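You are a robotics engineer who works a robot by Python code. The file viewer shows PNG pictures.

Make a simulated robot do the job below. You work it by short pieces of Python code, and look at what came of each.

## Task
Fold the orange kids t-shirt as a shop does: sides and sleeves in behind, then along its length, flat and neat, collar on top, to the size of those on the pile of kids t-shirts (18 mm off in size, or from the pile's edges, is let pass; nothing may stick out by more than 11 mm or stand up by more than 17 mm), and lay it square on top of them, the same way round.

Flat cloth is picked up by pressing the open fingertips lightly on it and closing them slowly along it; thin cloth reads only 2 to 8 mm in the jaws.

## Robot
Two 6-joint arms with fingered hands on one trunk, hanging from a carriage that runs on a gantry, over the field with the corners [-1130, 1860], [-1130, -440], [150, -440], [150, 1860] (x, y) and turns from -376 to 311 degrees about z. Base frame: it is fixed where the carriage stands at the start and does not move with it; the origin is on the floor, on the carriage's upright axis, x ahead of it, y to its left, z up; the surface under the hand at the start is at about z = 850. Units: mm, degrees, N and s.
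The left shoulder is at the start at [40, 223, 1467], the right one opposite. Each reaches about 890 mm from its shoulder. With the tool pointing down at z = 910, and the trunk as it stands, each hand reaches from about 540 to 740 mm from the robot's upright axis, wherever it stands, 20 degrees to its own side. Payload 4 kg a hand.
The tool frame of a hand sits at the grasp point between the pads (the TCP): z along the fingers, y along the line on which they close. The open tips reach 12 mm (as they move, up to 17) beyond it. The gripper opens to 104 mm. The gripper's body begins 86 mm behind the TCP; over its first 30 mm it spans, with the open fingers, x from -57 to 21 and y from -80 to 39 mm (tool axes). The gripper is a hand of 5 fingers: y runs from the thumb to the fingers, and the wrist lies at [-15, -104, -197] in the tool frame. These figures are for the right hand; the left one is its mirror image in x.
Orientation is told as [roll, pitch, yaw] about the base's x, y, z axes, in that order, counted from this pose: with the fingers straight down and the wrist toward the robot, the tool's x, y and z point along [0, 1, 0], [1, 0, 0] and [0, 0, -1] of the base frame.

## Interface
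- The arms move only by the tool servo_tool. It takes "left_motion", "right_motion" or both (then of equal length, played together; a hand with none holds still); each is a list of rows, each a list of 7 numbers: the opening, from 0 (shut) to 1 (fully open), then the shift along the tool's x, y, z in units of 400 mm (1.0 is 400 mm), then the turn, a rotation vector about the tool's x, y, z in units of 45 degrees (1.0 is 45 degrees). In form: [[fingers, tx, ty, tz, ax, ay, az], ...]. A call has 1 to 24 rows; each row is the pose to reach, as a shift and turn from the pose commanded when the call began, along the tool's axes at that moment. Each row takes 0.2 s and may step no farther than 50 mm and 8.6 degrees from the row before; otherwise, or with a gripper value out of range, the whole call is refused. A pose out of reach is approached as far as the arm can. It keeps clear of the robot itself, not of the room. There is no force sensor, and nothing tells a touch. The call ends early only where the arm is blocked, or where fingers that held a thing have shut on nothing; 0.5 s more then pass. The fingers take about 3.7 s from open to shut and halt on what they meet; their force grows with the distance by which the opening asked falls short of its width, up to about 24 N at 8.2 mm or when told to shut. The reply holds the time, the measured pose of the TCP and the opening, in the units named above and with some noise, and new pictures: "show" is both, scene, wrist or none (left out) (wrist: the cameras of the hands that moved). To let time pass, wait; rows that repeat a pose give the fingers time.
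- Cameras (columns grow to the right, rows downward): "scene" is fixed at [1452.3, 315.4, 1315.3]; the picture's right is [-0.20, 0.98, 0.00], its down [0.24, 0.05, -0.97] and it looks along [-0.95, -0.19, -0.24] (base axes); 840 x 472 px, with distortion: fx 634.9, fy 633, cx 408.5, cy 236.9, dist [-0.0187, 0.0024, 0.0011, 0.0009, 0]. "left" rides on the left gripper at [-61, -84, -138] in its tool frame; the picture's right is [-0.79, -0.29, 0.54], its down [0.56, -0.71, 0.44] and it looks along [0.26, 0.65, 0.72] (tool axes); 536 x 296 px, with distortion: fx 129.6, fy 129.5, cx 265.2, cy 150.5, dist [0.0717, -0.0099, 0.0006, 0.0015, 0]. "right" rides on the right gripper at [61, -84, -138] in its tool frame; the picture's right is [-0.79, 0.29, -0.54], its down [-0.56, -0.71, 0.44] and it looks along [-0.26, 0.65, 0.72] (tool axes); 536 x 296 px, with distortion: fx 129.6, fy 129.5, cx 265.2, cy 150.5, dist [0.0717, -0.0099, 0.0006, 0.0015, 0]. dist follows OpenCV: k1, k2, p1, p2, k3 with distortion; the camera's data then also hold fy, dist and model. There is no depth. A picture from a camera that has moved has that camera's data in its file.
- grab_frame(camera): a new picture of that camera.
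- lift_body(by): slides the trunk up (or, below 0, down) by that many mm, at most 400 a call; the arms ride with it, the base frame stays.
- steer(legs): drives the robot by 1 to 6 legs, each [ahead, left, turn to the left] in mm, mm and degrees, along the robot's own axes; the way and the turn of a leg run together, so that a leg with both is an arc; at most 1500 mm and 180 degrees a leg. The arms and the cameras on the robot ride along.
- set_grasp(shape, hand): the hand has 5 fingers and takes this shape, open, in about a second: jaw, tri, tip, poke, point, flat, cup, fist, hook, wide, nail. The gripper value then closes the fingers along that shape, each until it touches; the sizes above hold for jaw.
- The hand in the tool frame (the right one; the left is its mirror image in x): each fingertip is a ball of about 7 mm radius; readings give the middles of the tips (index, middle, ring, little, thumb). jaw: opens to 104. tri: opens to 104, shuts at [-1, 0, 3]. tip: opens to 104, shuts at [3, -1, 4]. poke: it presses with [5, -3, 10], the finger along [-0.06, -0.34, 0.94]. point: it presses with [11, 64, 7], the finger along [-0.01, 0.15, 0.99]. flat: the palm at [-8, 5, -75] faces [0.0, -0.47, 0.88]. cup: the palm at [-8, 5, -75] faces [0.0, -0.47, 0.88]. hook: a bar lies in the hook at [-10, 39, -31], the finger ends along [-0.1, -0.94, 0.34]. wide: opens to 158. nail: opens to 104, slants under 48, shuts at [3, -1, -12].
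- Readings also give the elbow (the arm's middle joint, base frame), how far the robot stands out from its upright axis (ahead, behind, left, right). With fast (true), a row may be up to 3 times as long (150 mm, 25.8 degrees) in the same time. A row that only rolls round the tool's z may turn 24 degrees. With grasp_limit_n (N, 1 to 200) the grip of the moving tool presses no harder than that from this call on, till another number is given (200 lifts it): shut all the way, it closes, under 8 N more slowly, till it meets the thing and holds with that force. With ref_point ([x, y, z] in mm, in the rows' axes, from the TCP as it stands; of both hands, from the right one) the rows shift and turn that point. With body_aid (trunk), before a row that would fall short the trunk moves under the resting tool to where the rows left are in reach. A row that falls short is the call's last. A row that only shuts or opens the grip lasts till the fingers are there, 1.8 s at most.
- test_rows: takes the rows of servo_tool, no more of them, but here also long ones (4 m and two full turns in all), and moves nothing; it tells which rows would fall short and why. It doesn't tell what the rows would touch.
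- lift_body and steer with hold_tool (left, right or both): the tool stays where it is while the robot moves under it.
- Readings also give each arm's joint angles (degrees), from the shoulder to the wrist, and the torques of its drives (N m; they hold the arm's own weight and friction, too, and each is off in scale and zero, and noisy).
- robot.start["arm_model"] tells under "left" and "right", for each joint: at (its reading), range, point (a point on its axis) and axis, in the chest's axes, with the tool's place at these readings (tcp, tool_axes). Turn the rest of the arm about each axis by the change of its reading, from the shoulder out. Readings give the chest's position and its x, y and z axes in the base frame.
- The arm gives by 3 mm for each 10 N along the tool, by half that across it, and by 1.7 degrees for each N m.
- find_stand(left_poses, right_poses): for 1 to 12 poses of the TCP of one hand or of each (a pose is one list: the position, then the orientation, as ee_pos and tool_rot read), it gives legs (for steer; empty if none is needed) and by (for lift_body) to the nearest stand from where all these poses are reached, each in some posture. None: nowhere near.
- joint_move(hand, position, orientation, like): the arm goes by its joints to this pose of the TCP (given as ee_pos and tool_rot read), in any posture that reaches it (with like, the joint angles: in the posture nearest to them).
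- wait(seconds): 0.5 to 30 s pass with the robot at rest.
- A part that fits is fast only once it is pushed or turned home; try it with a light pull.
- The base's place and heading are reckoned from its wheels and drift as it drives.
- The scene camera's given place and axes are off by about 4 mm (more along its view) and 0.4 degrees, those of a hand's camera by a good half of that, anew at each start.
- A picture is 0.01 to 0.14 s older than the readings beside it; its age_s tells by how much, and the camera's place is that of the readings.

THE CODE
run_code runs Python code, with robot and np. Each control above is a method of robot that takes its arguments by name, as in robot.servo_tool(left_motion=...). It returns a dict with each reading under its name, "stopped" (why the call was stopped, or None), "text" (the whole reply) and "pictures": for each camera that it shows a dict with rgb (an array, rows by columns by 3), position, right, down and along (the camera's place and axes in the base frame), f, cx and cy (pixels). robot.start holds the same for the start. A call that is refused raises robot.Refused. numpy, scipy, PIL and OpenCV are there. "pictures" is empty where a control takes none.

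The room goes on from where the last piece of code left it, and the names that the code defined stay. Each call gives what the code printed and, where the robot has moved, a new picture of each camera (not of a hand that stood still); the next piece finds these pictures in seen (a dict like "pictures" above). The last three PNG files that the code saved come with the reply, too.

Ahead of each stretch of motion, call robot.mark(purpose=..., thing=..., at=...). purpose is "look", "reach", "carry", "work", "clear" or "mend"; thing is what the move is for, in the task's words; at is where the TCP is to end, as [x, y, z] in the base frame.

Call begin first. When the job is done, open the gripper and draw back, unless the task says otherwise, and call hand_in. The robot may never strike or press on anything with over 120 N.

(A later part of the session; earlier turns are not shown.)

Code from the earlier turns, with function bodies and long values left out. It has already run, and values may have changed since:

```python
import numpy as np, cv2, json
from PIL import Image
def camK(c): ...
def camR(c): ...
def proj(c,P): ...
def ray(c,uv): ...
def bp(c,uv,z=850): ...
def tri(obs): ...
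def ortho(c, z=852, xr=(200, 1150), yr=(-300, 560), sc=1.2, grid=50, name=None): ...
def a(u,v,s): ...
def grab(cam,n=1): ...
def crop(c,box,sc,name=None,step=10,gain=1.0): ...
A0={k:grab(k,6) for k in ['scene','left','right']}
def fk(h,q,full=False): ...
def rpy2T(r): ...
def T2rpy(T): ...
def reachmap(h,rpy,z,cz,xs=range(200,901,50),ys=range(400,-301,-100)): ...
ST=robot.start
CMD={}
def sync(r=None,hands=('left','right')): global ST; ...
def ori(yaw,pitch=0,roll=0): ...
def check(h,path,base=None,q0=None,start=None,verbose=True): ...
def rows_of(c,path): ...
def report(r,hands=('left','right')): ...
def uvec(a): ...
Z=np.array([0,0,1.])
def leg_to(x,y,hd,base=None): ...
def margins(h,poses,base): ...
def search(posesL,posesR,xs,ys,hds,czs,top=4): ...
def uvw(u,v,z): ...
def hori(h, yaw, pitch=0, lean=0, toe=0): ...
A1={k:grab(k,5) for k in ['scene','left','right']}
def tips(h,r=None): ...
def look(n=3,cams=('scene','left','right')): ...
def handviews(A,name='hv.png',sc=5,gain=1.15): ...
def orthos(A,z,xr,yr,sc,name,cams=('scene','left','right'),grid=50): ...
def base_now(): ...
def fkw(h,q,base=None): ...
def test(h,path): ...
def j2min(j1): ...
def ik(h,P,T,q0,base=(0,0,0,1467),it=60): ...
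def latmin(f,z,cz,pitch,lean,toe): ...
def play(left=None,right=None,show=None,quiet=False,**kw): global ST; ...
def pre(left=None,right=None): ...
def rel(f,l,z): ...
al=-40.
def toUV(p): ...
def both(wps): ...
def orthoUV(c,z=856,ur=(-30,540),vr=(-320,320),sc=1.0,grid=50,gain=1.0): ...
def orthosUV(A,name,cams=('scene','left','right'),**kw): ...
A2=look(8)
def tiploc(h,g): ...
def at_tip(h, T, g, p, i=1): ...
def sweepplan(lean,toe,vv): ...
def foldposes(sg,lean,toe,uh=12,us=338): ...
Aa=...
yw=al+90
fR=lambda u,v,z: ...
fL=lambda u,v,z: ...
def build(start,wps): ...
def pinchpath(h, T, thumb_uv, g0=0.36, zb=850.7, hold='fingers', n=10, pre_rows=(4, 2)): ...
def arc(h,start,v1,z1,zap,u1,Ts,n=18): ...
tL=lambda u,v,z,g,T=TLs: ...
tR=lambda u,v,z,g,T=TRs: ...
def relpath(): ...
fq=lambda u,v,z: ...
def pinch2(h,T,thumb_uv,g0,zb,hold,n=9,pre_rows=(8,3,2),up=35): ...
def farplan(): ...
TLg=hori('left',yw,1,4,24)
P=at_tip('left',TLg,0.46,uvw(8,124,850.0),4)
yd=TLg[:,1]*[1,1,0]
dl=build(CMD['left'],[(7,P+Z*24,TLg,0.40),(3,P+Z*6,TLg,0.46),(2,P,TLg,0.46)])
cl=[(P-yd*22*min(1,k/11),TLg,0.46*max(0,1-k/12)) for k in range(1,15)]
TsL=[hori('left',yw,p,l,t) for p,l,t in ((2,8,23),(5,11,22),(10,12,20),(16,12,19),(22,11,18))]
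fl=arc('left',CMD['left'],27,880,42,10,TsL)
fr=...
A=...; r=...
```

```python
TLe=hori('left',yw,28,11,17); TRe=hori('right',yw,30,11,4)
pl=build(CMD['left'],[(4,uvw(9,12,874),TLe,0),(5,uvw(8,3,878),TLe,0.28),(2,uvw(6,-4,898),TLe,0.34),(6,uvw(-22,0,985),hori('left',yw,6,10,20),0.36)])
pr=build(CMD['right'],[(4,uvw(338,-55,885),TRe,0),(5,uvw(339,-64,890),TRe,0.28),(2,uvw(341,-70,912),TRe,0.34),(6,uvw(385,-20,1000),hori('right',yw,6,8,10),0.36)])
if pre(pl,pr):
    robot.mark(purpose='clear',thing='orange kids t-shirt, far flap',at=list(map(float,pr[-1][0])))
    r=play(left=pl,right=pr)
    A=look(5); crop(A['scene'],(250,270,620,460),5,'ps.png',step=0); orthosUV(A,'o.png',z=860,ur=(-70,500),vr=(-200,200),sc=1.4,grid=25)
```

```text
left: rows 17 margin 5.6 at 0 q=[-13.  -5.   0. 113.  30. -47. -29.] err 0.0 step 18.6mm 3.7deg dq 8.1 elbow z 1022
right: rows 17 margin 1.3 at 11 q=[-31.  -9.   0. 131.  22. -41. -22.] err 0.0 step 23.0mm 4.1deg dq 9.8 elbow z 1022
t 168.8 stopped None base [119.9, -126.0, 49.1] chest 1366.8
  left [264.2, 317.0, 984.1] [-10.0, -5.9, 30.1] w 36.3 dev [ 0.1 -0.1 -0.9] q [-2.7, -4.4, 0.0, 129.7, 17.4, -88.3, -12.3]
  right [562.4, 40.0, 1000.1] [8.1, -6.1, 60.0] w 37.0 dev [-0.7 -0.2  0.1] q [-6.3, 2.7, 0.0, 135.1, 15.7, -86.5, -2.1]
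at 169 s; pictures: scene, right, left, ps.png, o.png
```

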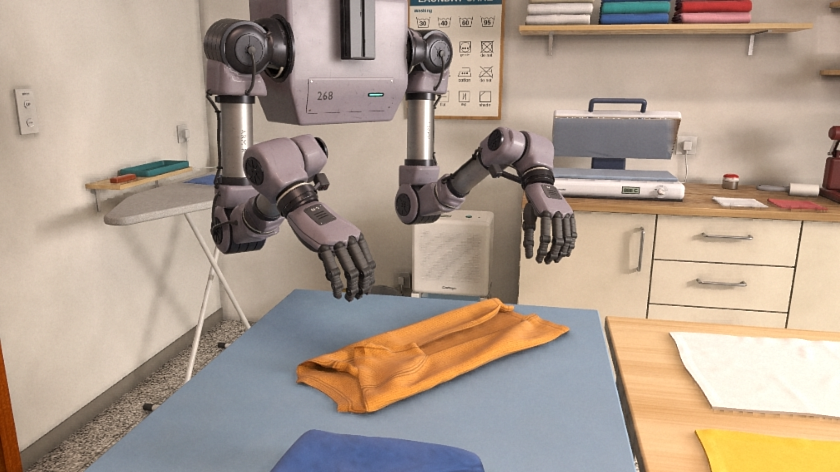

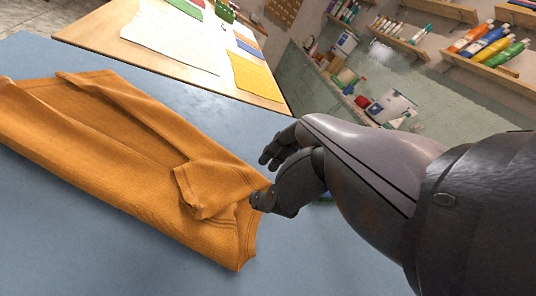

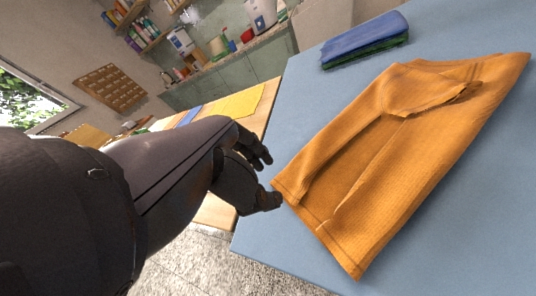

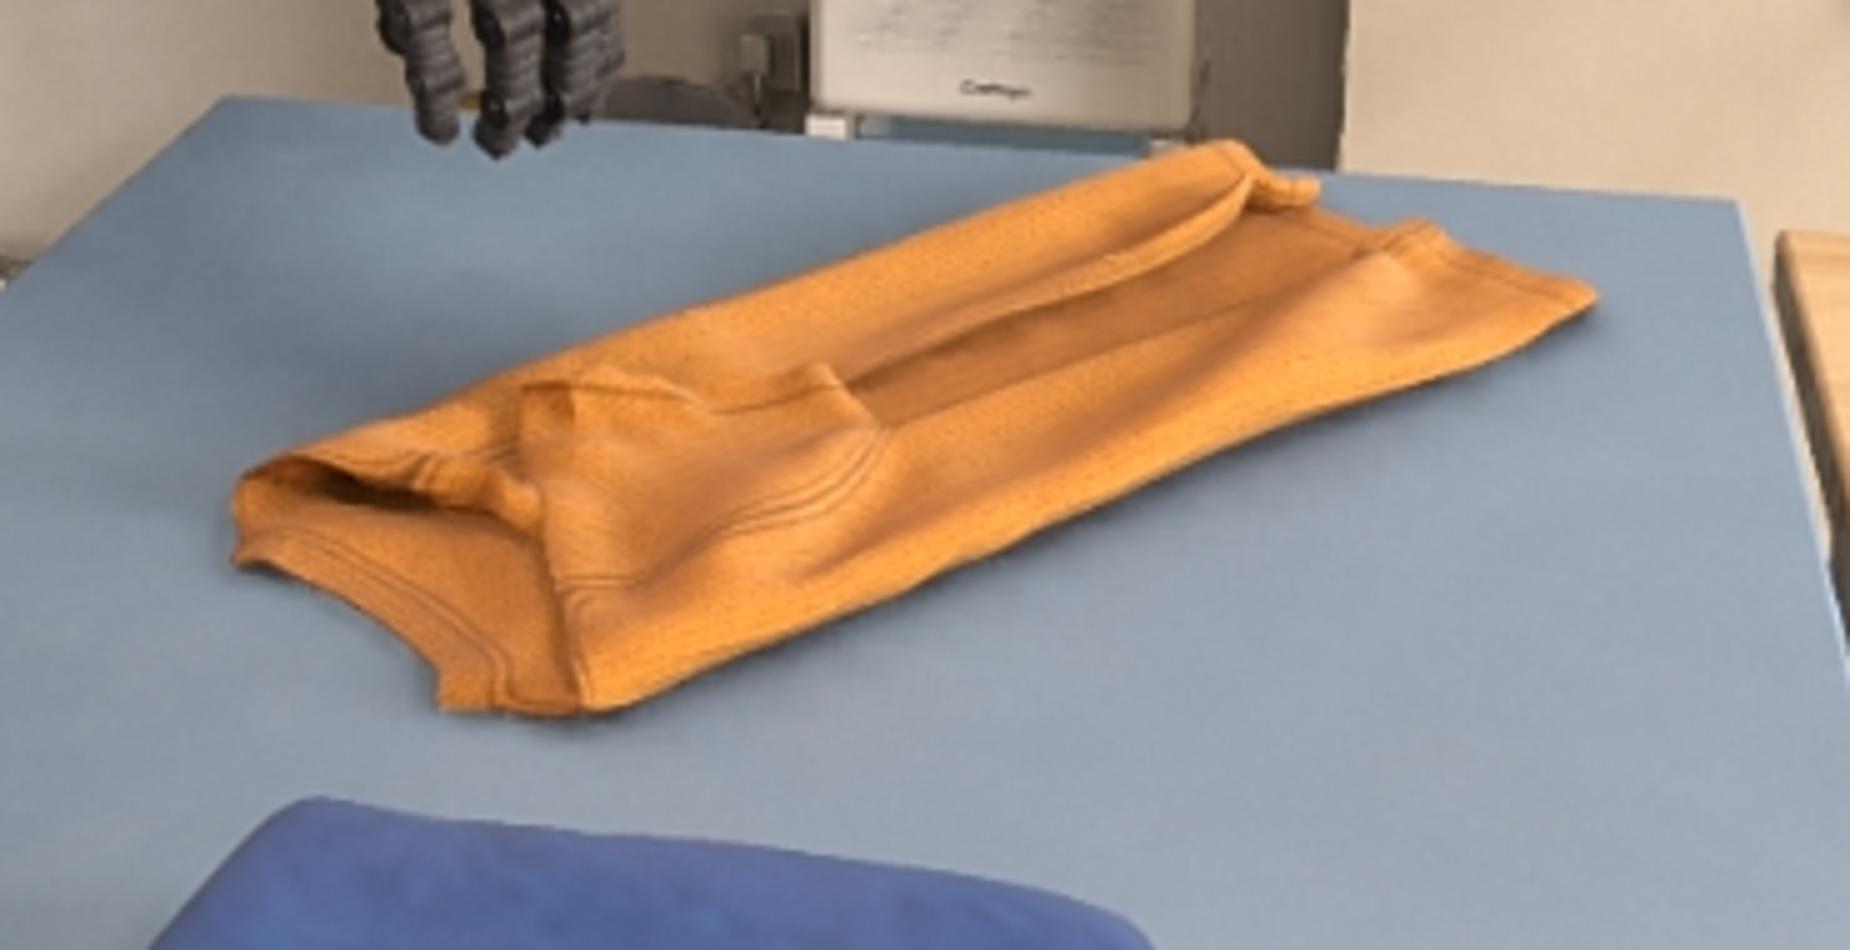

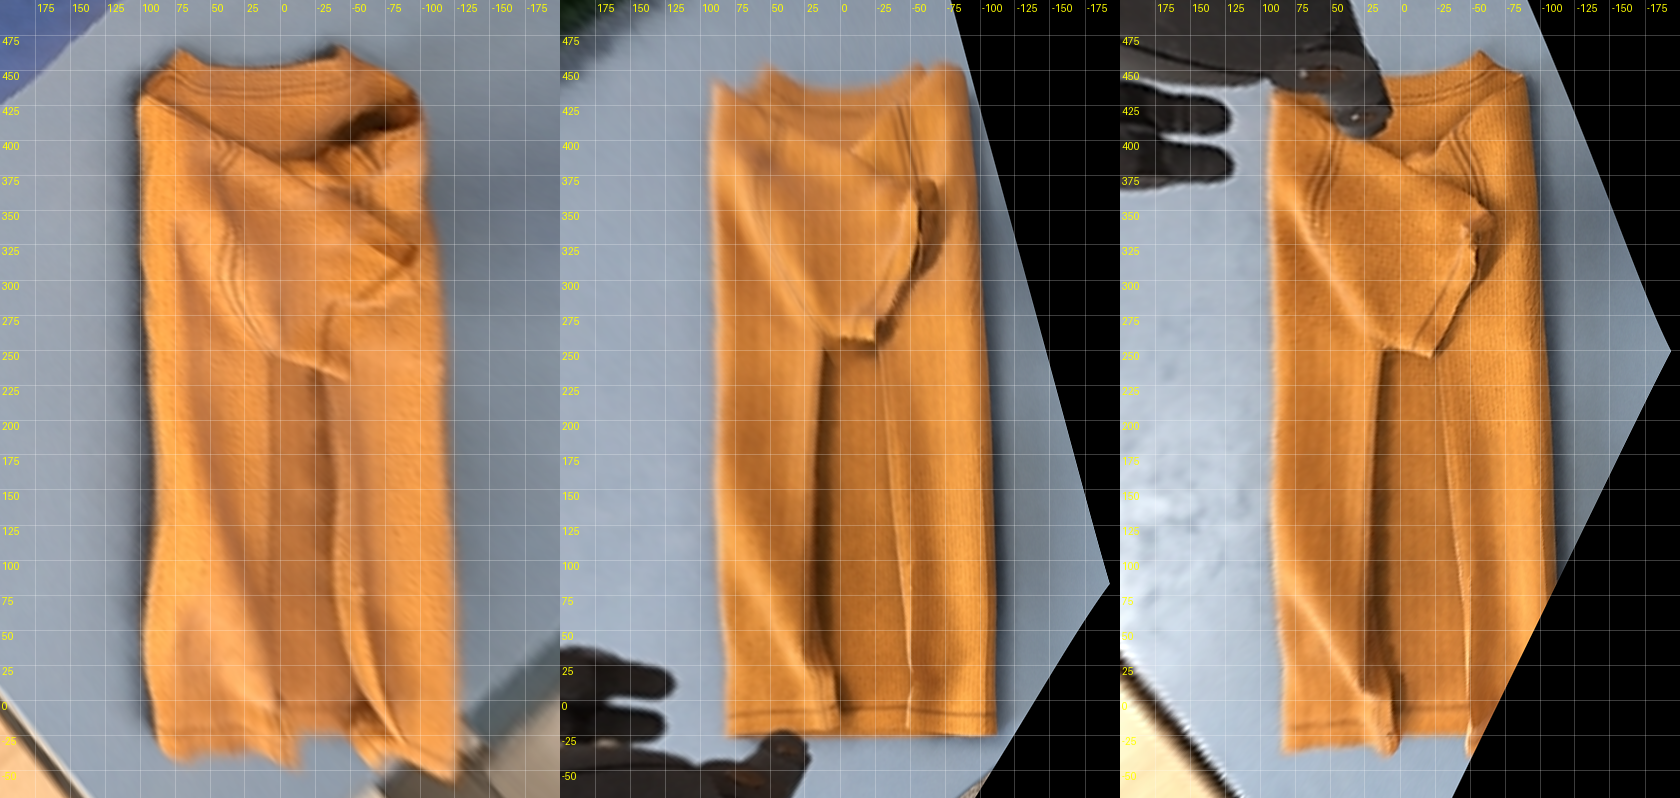

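```python
A3=look(6)
def blueness(rgb):
    f=rgb.astype(float); return (f[...,2]-f[...,0])/(f.sum(-1)+30)
def profile(c,P):
    uv=proj(c,P).astype(np.float32); return cv2.remap(c['rgb'].astype(np.float32),uv[...,0],uv[...,1],cv2.INTER_LINEAR)
views={'A0L':A0['left'],'A0R':A0['right'],'A1L':A1['left'],'A1R':A1['right'],'A2R':A2['right'],'AaR':Aa['right'],'A3L':A3['left']}
lines=[]
for k,c in views.items():
    xs=np.arange(930,1060,0.5); ys=np.arange(110,200,3.)
    P=np.stack([np.repeat(xs[None],len(ys),0),np.repeat(ys[:,None],len(xs),1),np.full((len(ys),len(xs)),893.)],-1)
    pr_=profile(c,P).mean(0); g=pr_[:,0]
    lo=g[:20].mean(); hi=np.median(g[-100:-40]); i=np.argmax(g>(lo+hi)/2); x=xs[i]
    el=np.degrees(np.arctan2(c['position'][2]-893,x-c['position'][0])); print(k,c['position'].round(),'far edge at z893:',x,'elev',round(el,1),round(lo),round(hi))
    lines.append((x,el))
c=A0['scene']; xs=np.arange(740,830,0.5); ys=np.arange(110,200,3.)
P=np.stack([np.repeat(xs[None],len(ys),0),np.repeat(ys[:,None],len(xs),1),np.full((len(ys),len(xs)),893.)],-1)
g=profile(c,P).mean(0)[:,0]; i=np.argmax(g<(g[:20].mean()+g[-20:].mean())/2); print('scene near edge at z893',xs[i])
print('tri',tri([(A1['right'],(105.7,71.7)),(A1['left'],(280.7,155))]),tri([(A1['right'],(153.7,58.3)),(A1['left'],(267.7,130))]),tri([(A1['right'],(177.8,80.5)),(A1['left'],(300,136))]))
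crop(A3['left'],(305,0,425,85),12,'pl.png',gain=1.3)
```

```text
A0L [ 443.  271. 1296.] far edge at z893: 967.5 elev 37.6 85 154
A0R [ 429.  -31. 1392.] far edge at z893: 973.5 elev 42.5 82 159
A1L [ 639.  250. 1142.] far edge at z893: 966.5 elev 37.2 83 155
A1R [ 630.   19. 1144.] far edge at z893: 968.5 elev 36.5 84 159
A2R [ 170.  160. 1177.] far edge at z893: 961.5 elev 19.8 100 115
AaR [ 151.  149. 1144.] far edge at z893: 930.0 elev 17.8 81 19
A3L [ 198.  236. 1120.] far edge at z893: 953.0 elev 16.7 99 133
scene near edge at z893 786.5
tri (array([823.00338645, 278.63732277, 888.78546195]), [0.1551528960487714, 0.15515289604882831]) (array([926.57071966, 276.15904041, 886.69290537]), [0.6813641661304274, 0.6813641661304113]) (array([875.89593207, 206.98999725, 882.16215019]), [25.200900360876343, 25.200900360876464])
at 169 s; pictures: pl.png
```

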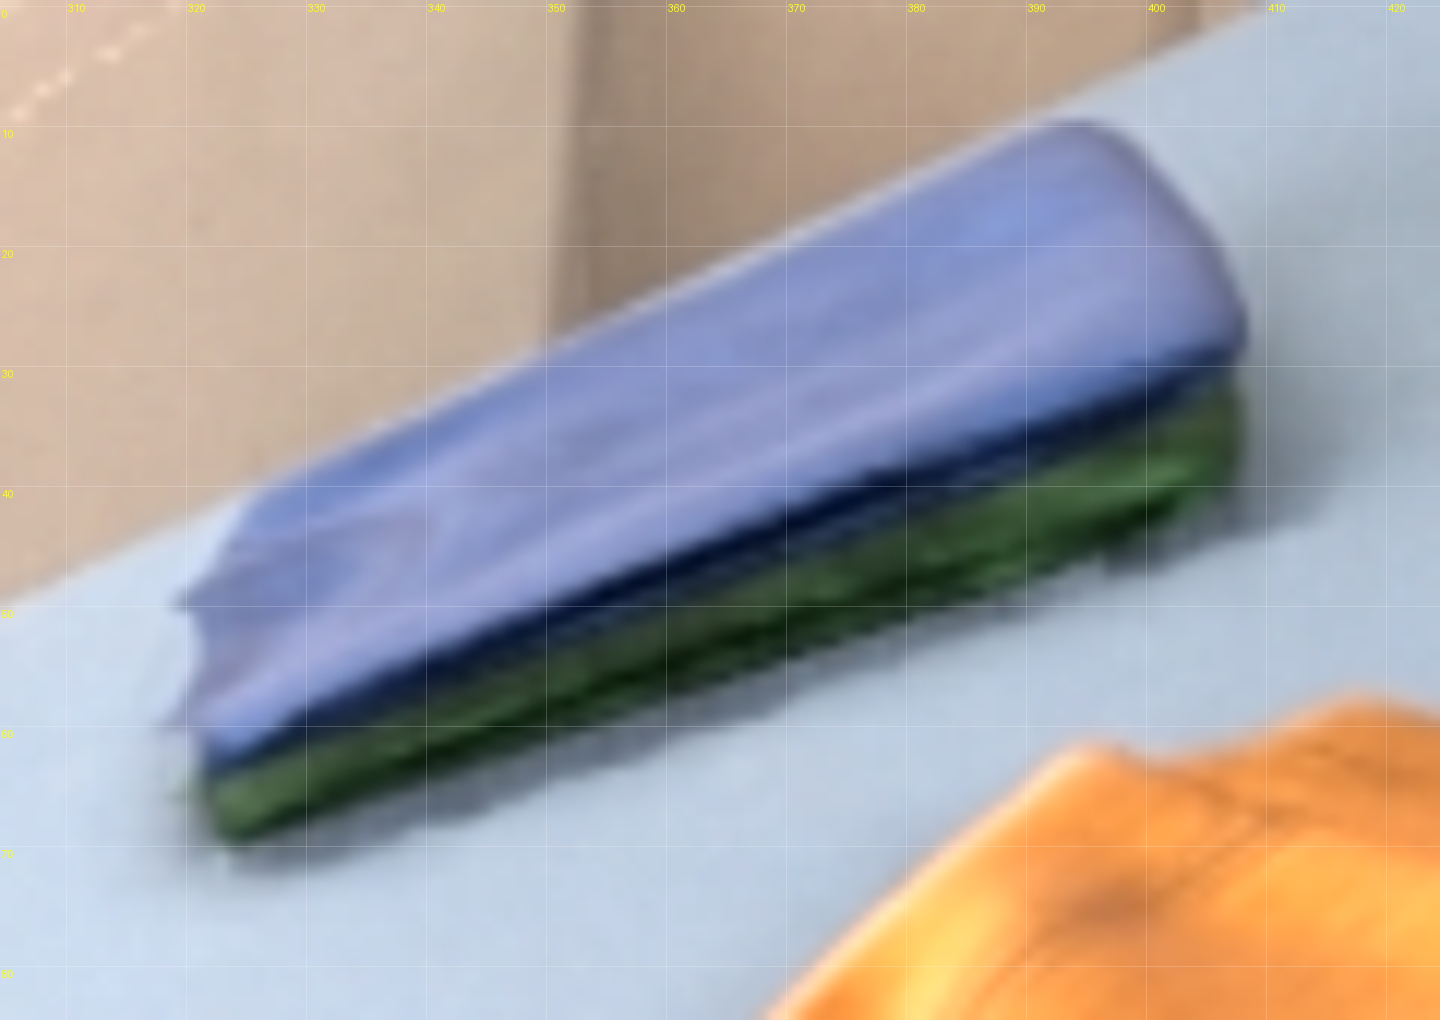

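```python
A4=look(3) if 'look' in globals() else None
print(type(A4), A4.keys() if hasattr(A4,'keys') else None)
import inspect
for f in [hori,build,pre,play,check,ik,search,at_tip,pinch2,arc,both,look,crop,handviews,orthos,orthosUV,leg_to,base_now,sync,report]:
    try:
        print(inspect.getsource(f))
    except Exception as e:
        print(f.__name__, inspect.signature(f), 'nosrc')
```

```text
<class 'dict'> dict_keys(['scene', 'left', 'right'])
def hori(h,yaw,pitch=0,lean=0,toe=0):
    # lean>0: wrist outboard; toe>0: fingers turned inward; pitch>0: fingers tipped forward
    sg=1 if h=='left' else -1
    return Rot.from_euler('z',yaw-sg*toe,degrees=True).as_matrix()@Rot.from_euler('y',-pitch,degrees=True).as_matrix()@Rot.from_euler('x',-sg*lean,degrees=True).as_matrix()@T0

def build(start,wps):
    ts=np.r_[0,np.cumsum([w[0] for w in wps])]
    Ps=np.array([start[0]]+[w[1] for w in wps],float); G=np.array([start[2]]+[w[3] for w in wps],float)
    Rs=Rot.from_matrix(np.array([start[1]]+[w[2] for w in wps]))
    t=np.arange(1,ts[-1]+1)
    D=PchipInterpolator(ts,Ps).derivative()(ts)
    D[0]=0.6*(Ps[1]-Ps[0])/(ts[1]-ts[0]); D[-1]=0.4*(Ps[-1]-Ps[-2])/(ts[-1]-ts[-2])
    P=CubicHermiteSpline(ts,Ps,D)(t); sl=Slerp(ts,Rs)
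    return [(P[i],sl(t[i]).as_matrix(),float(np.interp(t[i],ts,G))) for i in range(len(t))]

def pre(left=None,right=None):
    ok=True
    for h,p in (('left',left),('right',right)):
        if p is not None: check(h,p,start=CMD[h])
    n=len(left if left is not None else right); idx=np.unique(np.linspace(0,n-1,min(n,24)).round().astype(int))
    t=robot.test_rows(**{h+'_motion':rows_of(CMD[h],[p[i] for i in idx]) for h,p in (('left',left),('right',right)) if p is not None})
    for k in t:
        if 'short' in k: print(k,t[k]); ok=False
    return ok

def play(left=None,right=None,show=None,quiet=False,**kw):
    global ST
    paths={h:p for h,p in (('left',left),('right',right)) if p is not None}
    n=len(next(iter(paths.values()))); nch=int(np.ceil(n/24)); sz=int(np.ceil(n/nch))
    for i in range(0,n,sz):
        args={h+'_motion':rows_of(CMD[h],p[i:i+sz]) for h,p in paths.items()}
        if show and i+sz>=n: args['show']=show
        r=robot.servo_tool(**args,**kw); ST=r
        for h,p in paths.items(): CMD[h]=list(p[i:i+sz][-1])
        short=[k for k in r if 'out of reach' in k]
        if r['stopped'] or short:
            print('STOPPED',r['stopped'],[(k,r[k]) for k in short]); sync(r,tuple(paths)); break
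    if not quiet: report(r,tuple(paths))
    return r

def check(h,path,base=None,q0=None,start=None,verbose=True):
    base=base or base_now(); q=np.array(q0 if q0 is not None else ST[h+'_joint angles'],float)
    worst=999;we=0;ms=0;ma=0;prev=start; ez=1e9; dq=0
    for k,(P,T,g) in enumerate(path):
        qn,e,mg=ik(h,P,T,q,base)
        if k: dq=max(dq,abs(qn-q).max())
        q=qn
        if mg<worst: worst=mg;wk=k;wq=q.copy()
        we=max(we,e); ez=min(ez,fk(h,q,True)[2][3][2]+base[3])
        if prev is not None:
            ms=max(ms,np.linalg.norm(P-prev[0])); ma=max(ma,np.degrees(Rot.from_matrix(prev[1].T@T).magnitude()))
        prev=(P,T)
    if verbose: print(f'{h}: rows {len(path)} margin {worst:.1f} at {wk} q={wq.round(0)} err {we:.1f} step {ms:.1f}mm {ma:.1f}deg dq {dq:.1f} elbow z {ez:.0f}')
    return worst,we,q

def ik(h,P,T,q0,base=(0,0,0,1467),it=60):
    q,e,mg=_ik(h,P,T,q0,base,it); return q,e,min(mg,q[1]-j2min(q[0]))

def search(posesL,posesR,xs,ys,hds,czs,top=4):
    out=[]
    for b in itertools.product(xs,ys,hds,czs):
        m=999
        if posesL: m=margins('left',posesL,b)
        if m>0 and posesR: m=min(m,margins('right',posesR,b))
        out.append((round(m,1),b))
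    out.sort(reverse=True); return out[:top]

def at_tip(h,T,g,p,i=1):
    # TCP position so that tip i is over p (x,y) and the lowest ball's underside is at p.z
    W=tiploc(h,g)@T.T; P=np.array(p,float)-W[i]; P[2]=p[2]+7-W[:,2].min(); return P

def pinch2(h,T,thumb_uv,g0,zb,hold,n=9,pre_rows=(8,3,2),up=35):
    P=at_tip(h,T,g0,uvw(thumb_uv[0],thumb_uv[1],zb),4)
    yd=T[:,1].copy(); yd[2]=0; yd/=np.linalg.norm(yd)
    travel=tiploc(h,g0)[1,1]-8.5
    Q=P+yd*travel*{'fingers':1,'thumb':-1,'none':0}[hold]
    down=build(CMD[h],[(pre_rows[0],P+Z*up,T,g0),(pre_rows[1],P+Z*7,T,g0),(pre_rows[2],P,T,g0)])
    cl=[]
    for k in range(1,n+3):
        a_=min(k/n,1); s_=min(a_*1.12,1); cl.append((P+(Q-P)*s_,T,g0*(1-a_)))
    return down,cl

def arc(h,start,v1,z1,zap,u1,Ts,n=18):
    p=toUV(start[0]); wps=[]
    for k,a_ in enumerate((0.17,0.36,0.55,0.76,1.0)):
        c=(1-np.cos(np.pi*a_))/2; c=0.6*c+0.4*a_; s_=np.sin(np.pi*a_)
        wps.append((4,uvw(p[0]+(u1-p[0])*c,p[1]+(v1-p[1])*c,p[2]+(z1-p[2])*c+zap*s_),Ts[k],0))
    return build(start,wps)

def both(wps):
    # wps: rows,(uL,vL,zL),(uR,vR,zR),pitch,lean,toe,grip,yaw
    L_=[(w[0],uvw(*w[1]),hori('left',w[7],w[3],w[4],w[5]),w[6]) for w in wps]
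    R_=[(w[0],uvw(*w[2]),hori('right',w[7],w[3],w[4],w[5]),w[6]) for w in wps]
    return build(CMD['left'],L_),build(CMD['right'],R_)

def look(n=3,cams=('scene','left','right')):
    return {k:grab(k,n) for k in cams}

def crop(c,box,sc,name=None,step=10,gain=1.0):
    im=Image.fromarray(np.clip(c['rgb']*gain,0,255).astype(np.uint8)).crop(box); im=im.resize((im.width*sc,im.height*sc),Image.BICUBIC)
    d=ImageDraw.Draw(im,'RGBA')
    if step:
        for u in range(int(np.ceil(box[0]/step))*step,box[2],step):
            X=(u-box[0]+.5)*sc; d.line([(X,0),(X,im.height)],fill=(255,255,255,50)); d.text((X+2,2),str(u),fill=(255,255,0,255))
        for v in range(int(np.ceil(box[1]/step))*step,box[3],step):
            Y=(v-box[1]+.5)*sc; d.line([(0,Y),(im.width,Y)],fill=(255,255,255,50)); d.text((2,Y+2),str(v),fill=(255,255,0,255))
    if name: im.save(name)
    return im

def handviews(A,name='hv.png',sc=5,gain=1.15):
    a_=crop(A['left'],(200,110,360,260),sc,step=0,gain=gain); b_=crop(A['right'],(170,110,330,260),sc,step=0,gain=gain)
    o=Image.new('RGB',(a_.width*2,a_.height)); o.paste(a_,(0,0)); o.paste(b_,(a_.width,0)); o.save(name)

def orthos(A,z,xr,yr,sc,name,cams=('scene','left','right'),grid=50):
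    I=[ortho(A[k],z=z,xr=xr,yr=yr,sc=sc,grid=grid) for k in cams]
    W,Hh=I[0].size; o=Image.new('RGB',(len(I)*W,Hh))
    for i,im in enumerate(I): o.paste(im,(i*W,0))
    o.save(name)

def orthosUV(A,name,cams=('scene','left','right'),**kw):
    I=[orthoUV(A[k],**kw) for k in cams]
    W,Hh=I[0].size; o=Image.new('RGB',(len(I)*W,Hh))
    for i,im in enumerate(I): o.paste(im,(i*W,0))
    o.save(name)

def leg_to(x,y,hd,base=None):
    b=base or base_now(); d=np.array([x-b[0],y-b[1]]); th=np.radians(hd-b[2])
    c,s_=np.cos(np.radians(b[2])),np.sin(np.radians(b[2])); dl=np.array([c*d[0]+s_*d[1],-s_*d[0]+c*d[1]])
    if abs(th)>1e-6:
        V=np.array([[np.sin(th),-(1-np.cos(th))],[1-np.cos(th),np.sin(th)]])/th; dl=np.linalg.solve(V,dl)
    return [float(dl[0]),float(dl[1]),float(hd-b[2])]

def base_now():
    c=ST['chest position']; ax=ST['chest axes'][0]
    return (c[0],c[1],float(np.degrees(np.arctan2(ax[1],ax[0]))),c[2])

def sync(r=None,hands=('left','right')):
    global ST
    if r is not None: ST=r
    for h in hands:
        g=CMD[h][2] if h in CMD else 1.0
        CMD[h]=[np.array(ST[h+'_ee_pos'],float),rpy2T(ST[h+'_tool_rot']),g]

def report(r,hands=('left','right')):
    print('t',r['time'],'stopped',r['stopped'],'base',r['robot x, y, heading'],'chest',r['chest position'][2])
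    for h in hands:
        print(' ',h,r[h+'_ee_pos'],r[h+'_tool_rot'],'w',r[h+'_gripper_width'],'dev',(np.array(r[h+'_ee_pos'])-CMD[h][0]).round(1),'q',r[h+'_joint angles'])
at 169 s; pictures: none, as the robot has not moved
```

```python
crop(A4['scene'],(0,0,840,472),2,'s.png',step=0,gain=1.1)
handviews(A4)
orthosUV(A4,'o.png',z=865,ur=(-80,620),vr=(-200,200),sc=1.3,grid=50)
report(ST)
```

```text
t 168.8 stopped None base [119.9, -126.0, 49.1] chest 1366.8
  left [264.2, 317.0, 984.1] [-10.0, -5.9, 30.1] w 36.3 dev [ 0.1 -0.1 -0.9] q [-2.7, -4.4, 0.0, 129.7, 17.4, -88.3, -12.3]
  right [562.4, 40.0, 1000.1] [8.1, -6.1, 60.0] w 37.0 dev [-0.7 -0.2  0.1] q [-6.3, 2.7, 0.0, 135.1, 15.7, -86.5, -2.1]
at 169 s; pictures: s.png, hv.png, o.png
```

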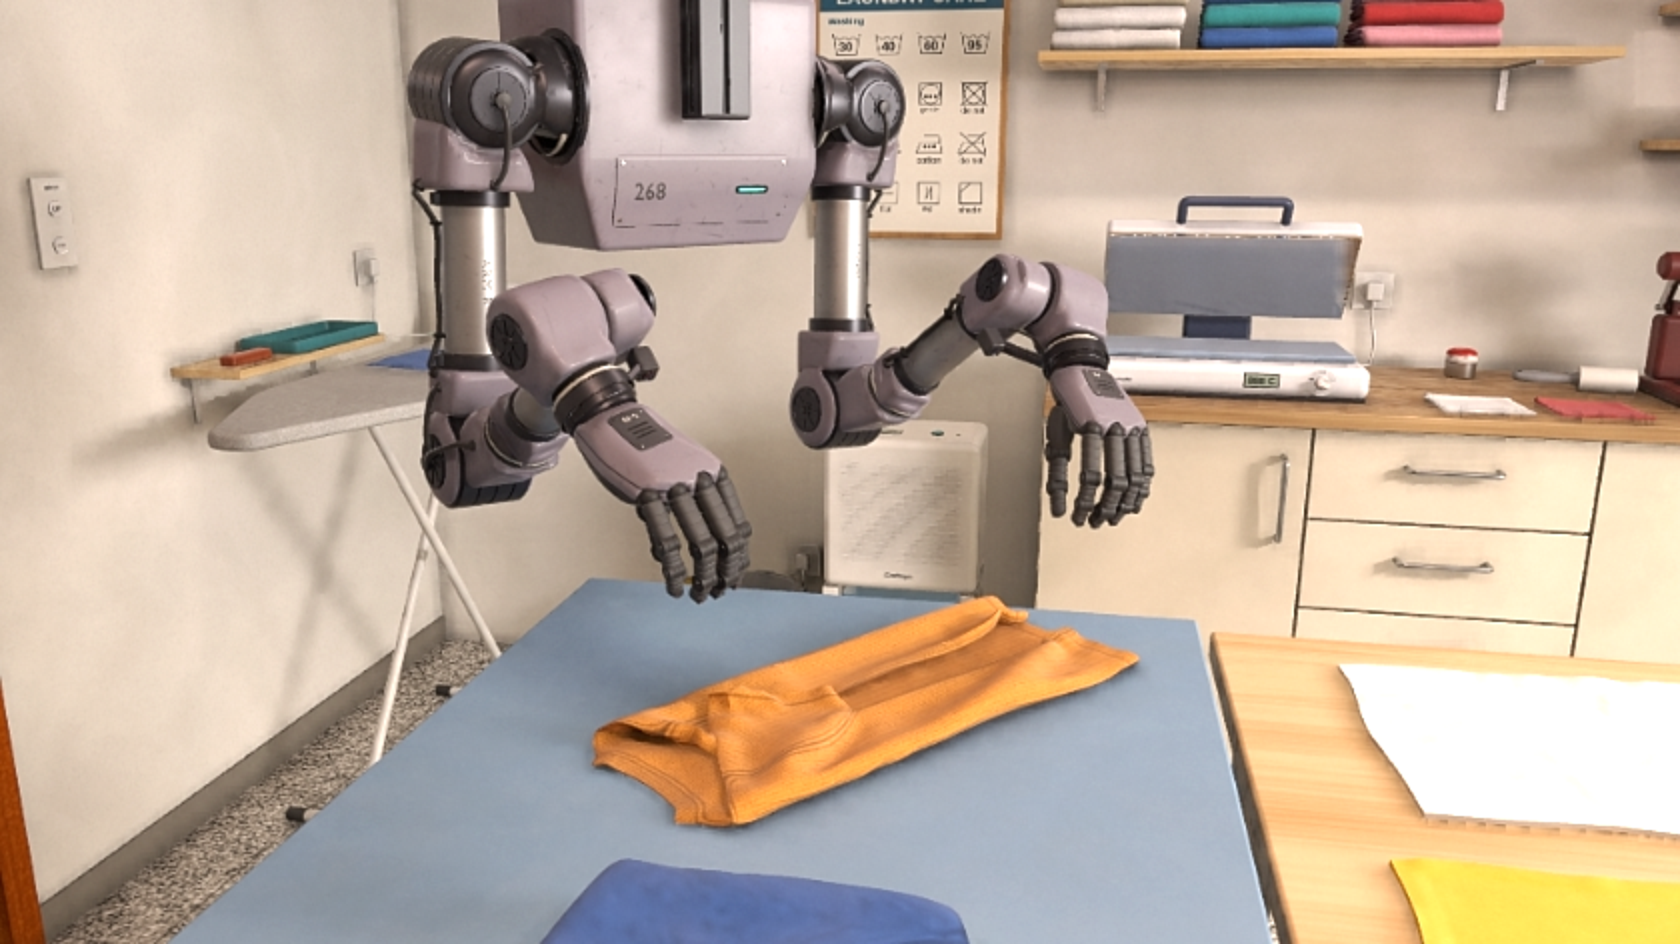

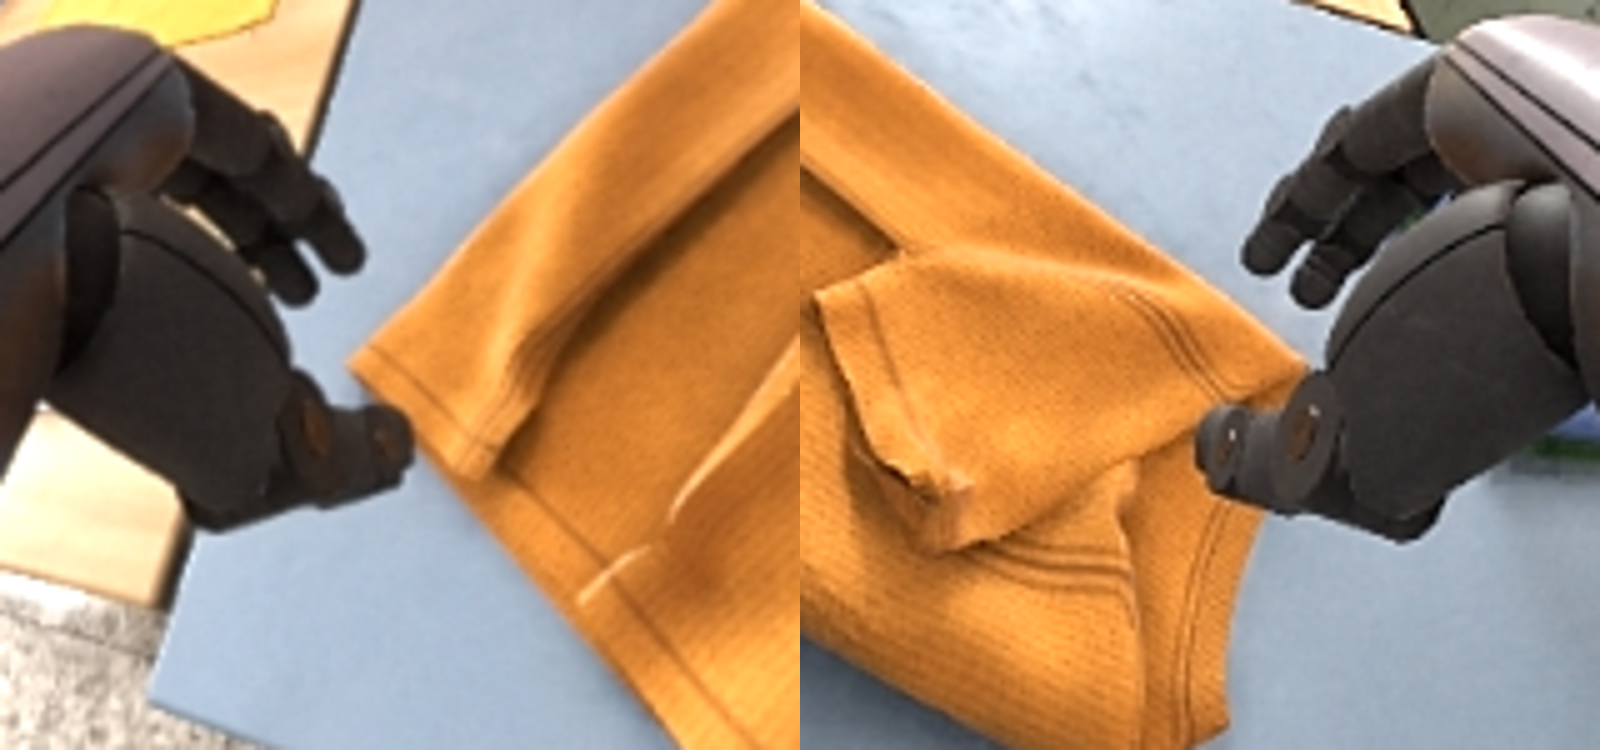

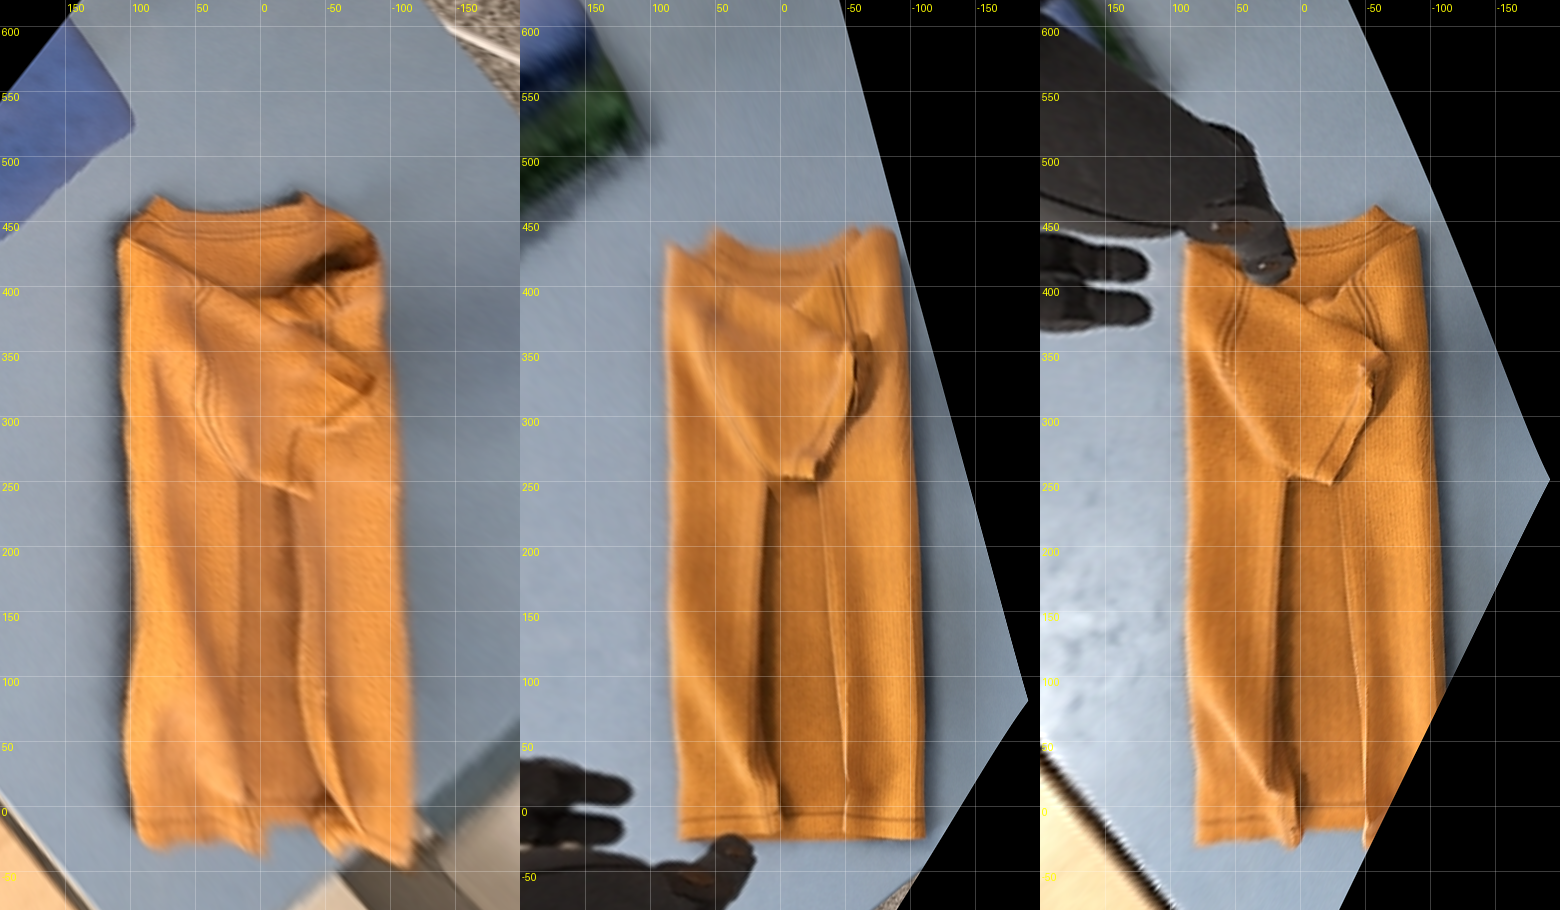

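```python
am=robot.start['arm_model']['left']
print([ (j['range']) for j in am['joints']] if 'joints' in am else am)
ax=1.8; yw2=al+ax
def vc(u): return -13+ (u+25)*np.tan(np.radians(ax))
def flatpose(h,u,dv,z,toe,pitch=25,lean=0,yaw=yw2):
    T=hori(h,yaw,pitch,lean,toe); sg=1 if h=='left' else -1
    C=np.array([18*sg,70,-40.3])
    return uvw(u,vc(u)+sg*dv,z)-T@C,T
for toe in (20,30,40):
  for ur in (-350,-400,-450):
    for cz in (1270,1320,1367):
        b=uvw(ur,vc(ur),0); b=(b[0],b[1],yw2,cz)
        out=[]
        for u in (390,280,160,40):
            P,T=flatpose('left',u,80,858,toe); q,e,mg=ik('left',P,T,np.array([18,15,0,100,14,-60,6.]),b); out.append((round(mg),round(e)))
        print(toe,ur,cz,out,q.round(0))
```

```text
{'at': [18.35, 15.26, 0.0, 116.08, 14.59, -96.6, 6.64], 'range': [[-66.0, 170.0], [-23.0, 147.0], [0.0, 0.0], [2.0, 144.0], [-164.0, 164.0], [-115.0, 115.0], [-172.0, 172.0]], 'point': [[40.0, 152.3, 0.0], [40.0, 223.0, 0.0], [71.4, 250.2, -94.5], [173.2, 313.5, -305.6], [265.2, 309.3, -258.5], [422.1, 347.1, -110.3], [455.1, 347.1, -154.2]], 'axis': [[0.0, -1.0, 0.0], [0.9492, 0.0, 0.3148], [0.0, 0.0, 0.0], [0.0828, -0.9648, -0.2498], [-0.719, 0.1157, -0.6853], [-0.0936, -0.9932, -0.0695], [-0.6015, 0.0008, 0.7989]], 'slides': [False, False, False, False, False, False, False], 'tcp': [526.4, 332.0, -307.5], 'tool_axes': [[0.0013, 1.0, 0.0], [1.0, -0.0013, -0.0004], [-0.0004, 0.0, -1.0]]}
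20 -350 1270 [(1, 0), (-8, 0), (-12, 32), (-13, 78)] [-34. -23.   0. 127.  24. -46. -63.]
20 -350 1320 [(3, 0), (-6, 0), (-11, 0), (-13, 32)] [-33. -23.   0. 118.  30. -36. -63.]
20 -350 1367 [(9, 0), (-4, 0), (-8, 0), (-12, 0)] [-30. -22.   0. 108.  36. -29. -65.]
20 -400 1270 [(7, 0), (-6, 0), (-12, 4), (-13, 64)] [-26. -23.   0. 121.  18. -45. -55.]
20 -400 1320 [(14, 7), (-3, 0), (-9, 0), (-12, 20)] [-25. -23.   0. 112.  24. -36. -55.]
20 -400 1367 [(10, 37), (-1, 0), (-6, 0), (-10, 0)] [-23. -21.   0. 103.  30. -29. -58.]
20 -450 1270 [(12, 41), (-1, 0), (-9, 0), (-12, 42)] [-17. -23.   0. 114.  14. -44. -48.]
20 -450 1320 [(11, 59), (2, 0), (-7, 0), (-12, 2)] [-16. -23.   0. 105.  19. -36. -48.]
20 -450 1367 [(14, 78), (7, 0), (-4, 0), (-8, 0)] [-14. -19.   0.  96.  25. -28. -51.]
30 -350 1270 [(7, 0), (-2, 0), (-7, 0), (-13, 5)] [-32. -23.   0. 127.  31. -53. -61.]
30 -350 1320 [(9, 0), (0, 0), (-4, 0), (-8, 0)] [-30. -18.   0. 118.  36. -44. -63.]
30 -350 1367 [(16, 5), (2, 0), (-1, 0), (-4, 0)] [-28. -14.   0. 109.  43. -37. -68.]
30 -400 1270 [(14, 0), (0, 0), (-5, 0), (-11, 0)] [-23. -22.   0. 122.  27. -53. -55.]
30 -400 1320 [(15, 23), (2, 0), (-2, 0), (-6, 0)] [-22. -17.   0. 113.  33. -45. -58.]
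30 -400 1367 [(14, 52), (5, 0), (0, 0), (-3, 0)] [-20. -14.   0. 104.  39. -38. -63.]
30 -450 1270 [(16, 47), (5, 0), (-3, 0), (-8, 0)] [-14. -19.   0. 115.  25. -52. -50.]
30 -450 1320 [(16, 68), (8, 0), (-1, 0), (-5, 0)] [-14. -16.   0. 106.  30. -44. -54.]
30 -450 1367 [(15, 93), (14, 0), (1, 0), (-2, 0)] [-12. -13.   0.  97.  37. -37. -59.]
40 -350 1270 [(13, 0), (4, 0), (1, 0), (-3, 0)] [-28. -13.   0. 127.  38. -59. -59.]
40 -350 1320 [(16, 0), (5, 0), (3, 0), (0, 0)] [-27. -10.   0. 118.  44. -51. -64.]
40 -350 1367 [(17, 26), (7, 0), (5, 0), (3, 0)] [-25.  -7.   0. 108.  50. -45. -70.]
40 -400 1270 [(10, 8), (7, 0), (2, 0), (-1, 0)] [-19. -12.   0. 121.  36. -59. -56.]
40 -400 1320 [(18, 38), (8, 0), (4, 0), (2, 0)] [-19.  -9.   0. 112.  42. -52. -61.]
40 -400 1367 [(18, 72), (11, 0), (6, 0), (4, 0)] [-17.  -7.   0. 103.  48. -46. -67.]
40 -450 1270 [(19, 59), (12, 0), (4, 0), (0, 0)] [-11. -11.   0. 114.  35. -59. -53.]
40 -450 1320 [(19, 91), (15, 0), (5, 0), (3, 0)] [-11.  -8.   0. 105.  41. -52. -58.]
40 -450 1367 [(19, 113), (7, 17), (6, 0), (5, 0)] [ -9.  -6.   0.  96.  47. -46. -65.]
at 169 s; pictures: none, as the robot has not moved
```

```python
b1=uvw(-345,vc(-345),0); print(b1, leg_to(b1[0],b1[1],yw2))
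robot.mark(purpose="reach",thing="orange kids t-shirt, side folds",at=[float(x) for x in uvw(390,vc(390)+85,900)])
r=robot.steer(legs=[leg_to(b1[0],b1[1],yw2)]); sync(r); report(r)
r=robot.set_grasp(shape='flat',hand='left'); r=robot.set_grasp(shape='flat',hand='right'); sync(r)
CMD['left'][2]=1.0; CMD['right'][2]=1.0
print(r['left_fingertips'],r['right_fingertips']); print(base_now(), toUV(np.array([*base_now()[:2],0])))
print(r['text'])
```

```text
[  1.89429558 507.09949431   0.        ] [-62.65026522079281, 709.8023358648503, -87.30351305100447]
t 172.9 stopped None base [-12.4, 497.4, -35.9] chest 1366.8
  left [445.0, 390.1, 984.1] [-10.0, -6.0, -55.1] w 36.3 dev [0. 0. 0.] q [-2.8, -4.4, 0.0, 129.6, 17.4, -88.2, -12.3]
  right [193.8, 70.0, 1000.0] [8.1, -6.2, -25.1] w 37.0 dev [0. 0. 0.] q [-6.5, 2.7, 0.0, 135.2, 15.8, -86.3, -2.2]
[[-15.9, 95.7, -24.6], [10.4, 105.7, -19.5], [34.5, 98.0, -23.8], [59.4, 72.9, -33.7], [-41.3, 57.8, -47.0]] [[15.1, 94.1, -22.0], [-10.2, 100.4, -14.3], [-34.3, 91.2, -16.9], [-57.8, 68.9, -30.8], [44.2, 54.3, -44.8]]
(-10.4, 497.4, -36.08381743070699, 1366.8) [-348.18326205  -38.38926972    0.        ]
time: 174.7
left_ee_pos: [445.0, 390.4, 984.1]
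left_tool_rot: [-10.0, -6.0, -55.2]
left_gripper_width: 95.8
left_shape: flat
left_fingertips: [[-15.9, 95.7, -24.6], [10.4, 105.7, -19.5], [34.5, 98.0, -23.8], [59.4, 72.9, -33.7], [-41.3, 57.8, -47.0]]
left_joint angles: [-2.8, -4.4, 0.0, 129.6, 17.4, -88.2, -12.3]
left_joint torques: [7.14, -0.9, -0.56, 7.48, -0.22, 0.8, -0.04]
left_elbow: [149.0, 625.0, 1023.0]
right_ee_pos: [193.8, 70.2, 1000.1]
right_tool_rot: [8.2, -6.2, -25.2]
right_gripper_width: 95.8
right_shape: flat
right_fingertips: [[15.1, 94.1, -22.0], [-10.2, 100.4, -14.3], [-34.3, 91.2, -16.9], [-57.8, 68.9, -30.8], [44.2, 54.3, -44.8]]
right_joint angles: [-6.5, 2.7, 0.0, 135.2, 15.8, -86.3, -2.1]
right_joint torques: [7.79, 1.98, -0.45, 6.02, -0.43, 1.46, 0.13]
right_elbow: [-126.0, 286.0, 1022.0]
trunk travel left (down, up): [-700.0, 100.0]
robot x, y, heading: [-12.3, 497.7, -35.9]
stands out: [550.0, 90.0, 320.0, 330.0]
chest position: [-10.4, 497.4, 1366.8]
chest axes: [[0.8082, -0.589, 0.0], [0.589, 0.8082, 0.0], [0.0, 0.0, 1.0]]
at 175 s; pictures: scene, right, left
```

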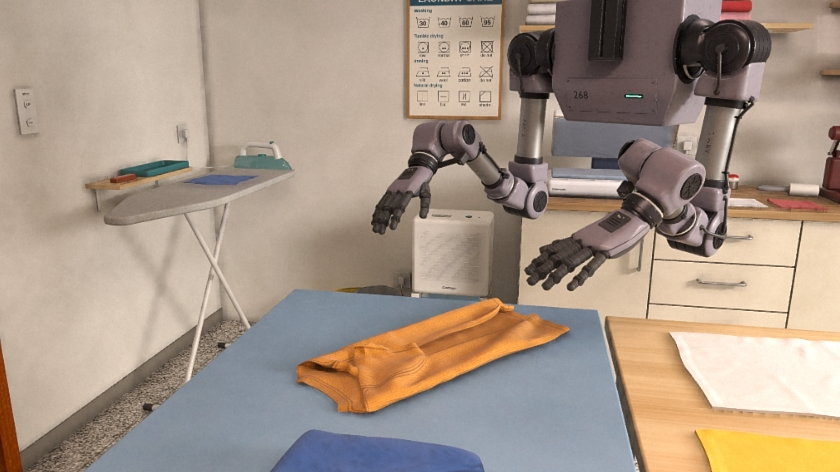

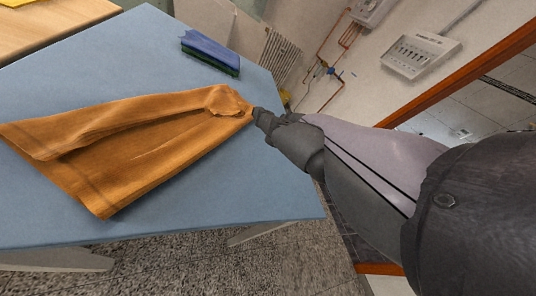

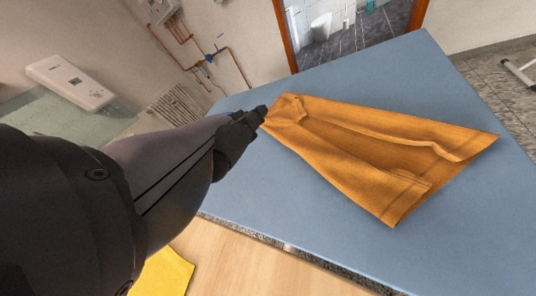

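```python
A5=look(3)
orthosUV(A5,'o.png',z=858,ur=(-80,520),vr=(-180,180),sc=1.5,grid=50)
a_=crop(A5['left'],(250,70,520,240),3,step=0,gain=1.15); b_=crop(A5['right'],(0,10,270,230),3,step=0,gain=1.15)
o=Image.new('RGB',(a_.width*2,b_.height)); o.paste(a_,(0,0)); o.paste(b_,(a_.width,0)); o.save('hv.png')
crop(A5['scene'],(270,270,600,430),5,'s.png',step=0,gain=1.1)
print([k for k in A5['left'] if k!='rgb'])
```

```text
['position', 'right', 'down', 'along', 'f', 'cx', 'cy', 'fy', 'dist', 'model', 'age_s']
at 175 s; pictures: o.png, hv.png, s.png
```

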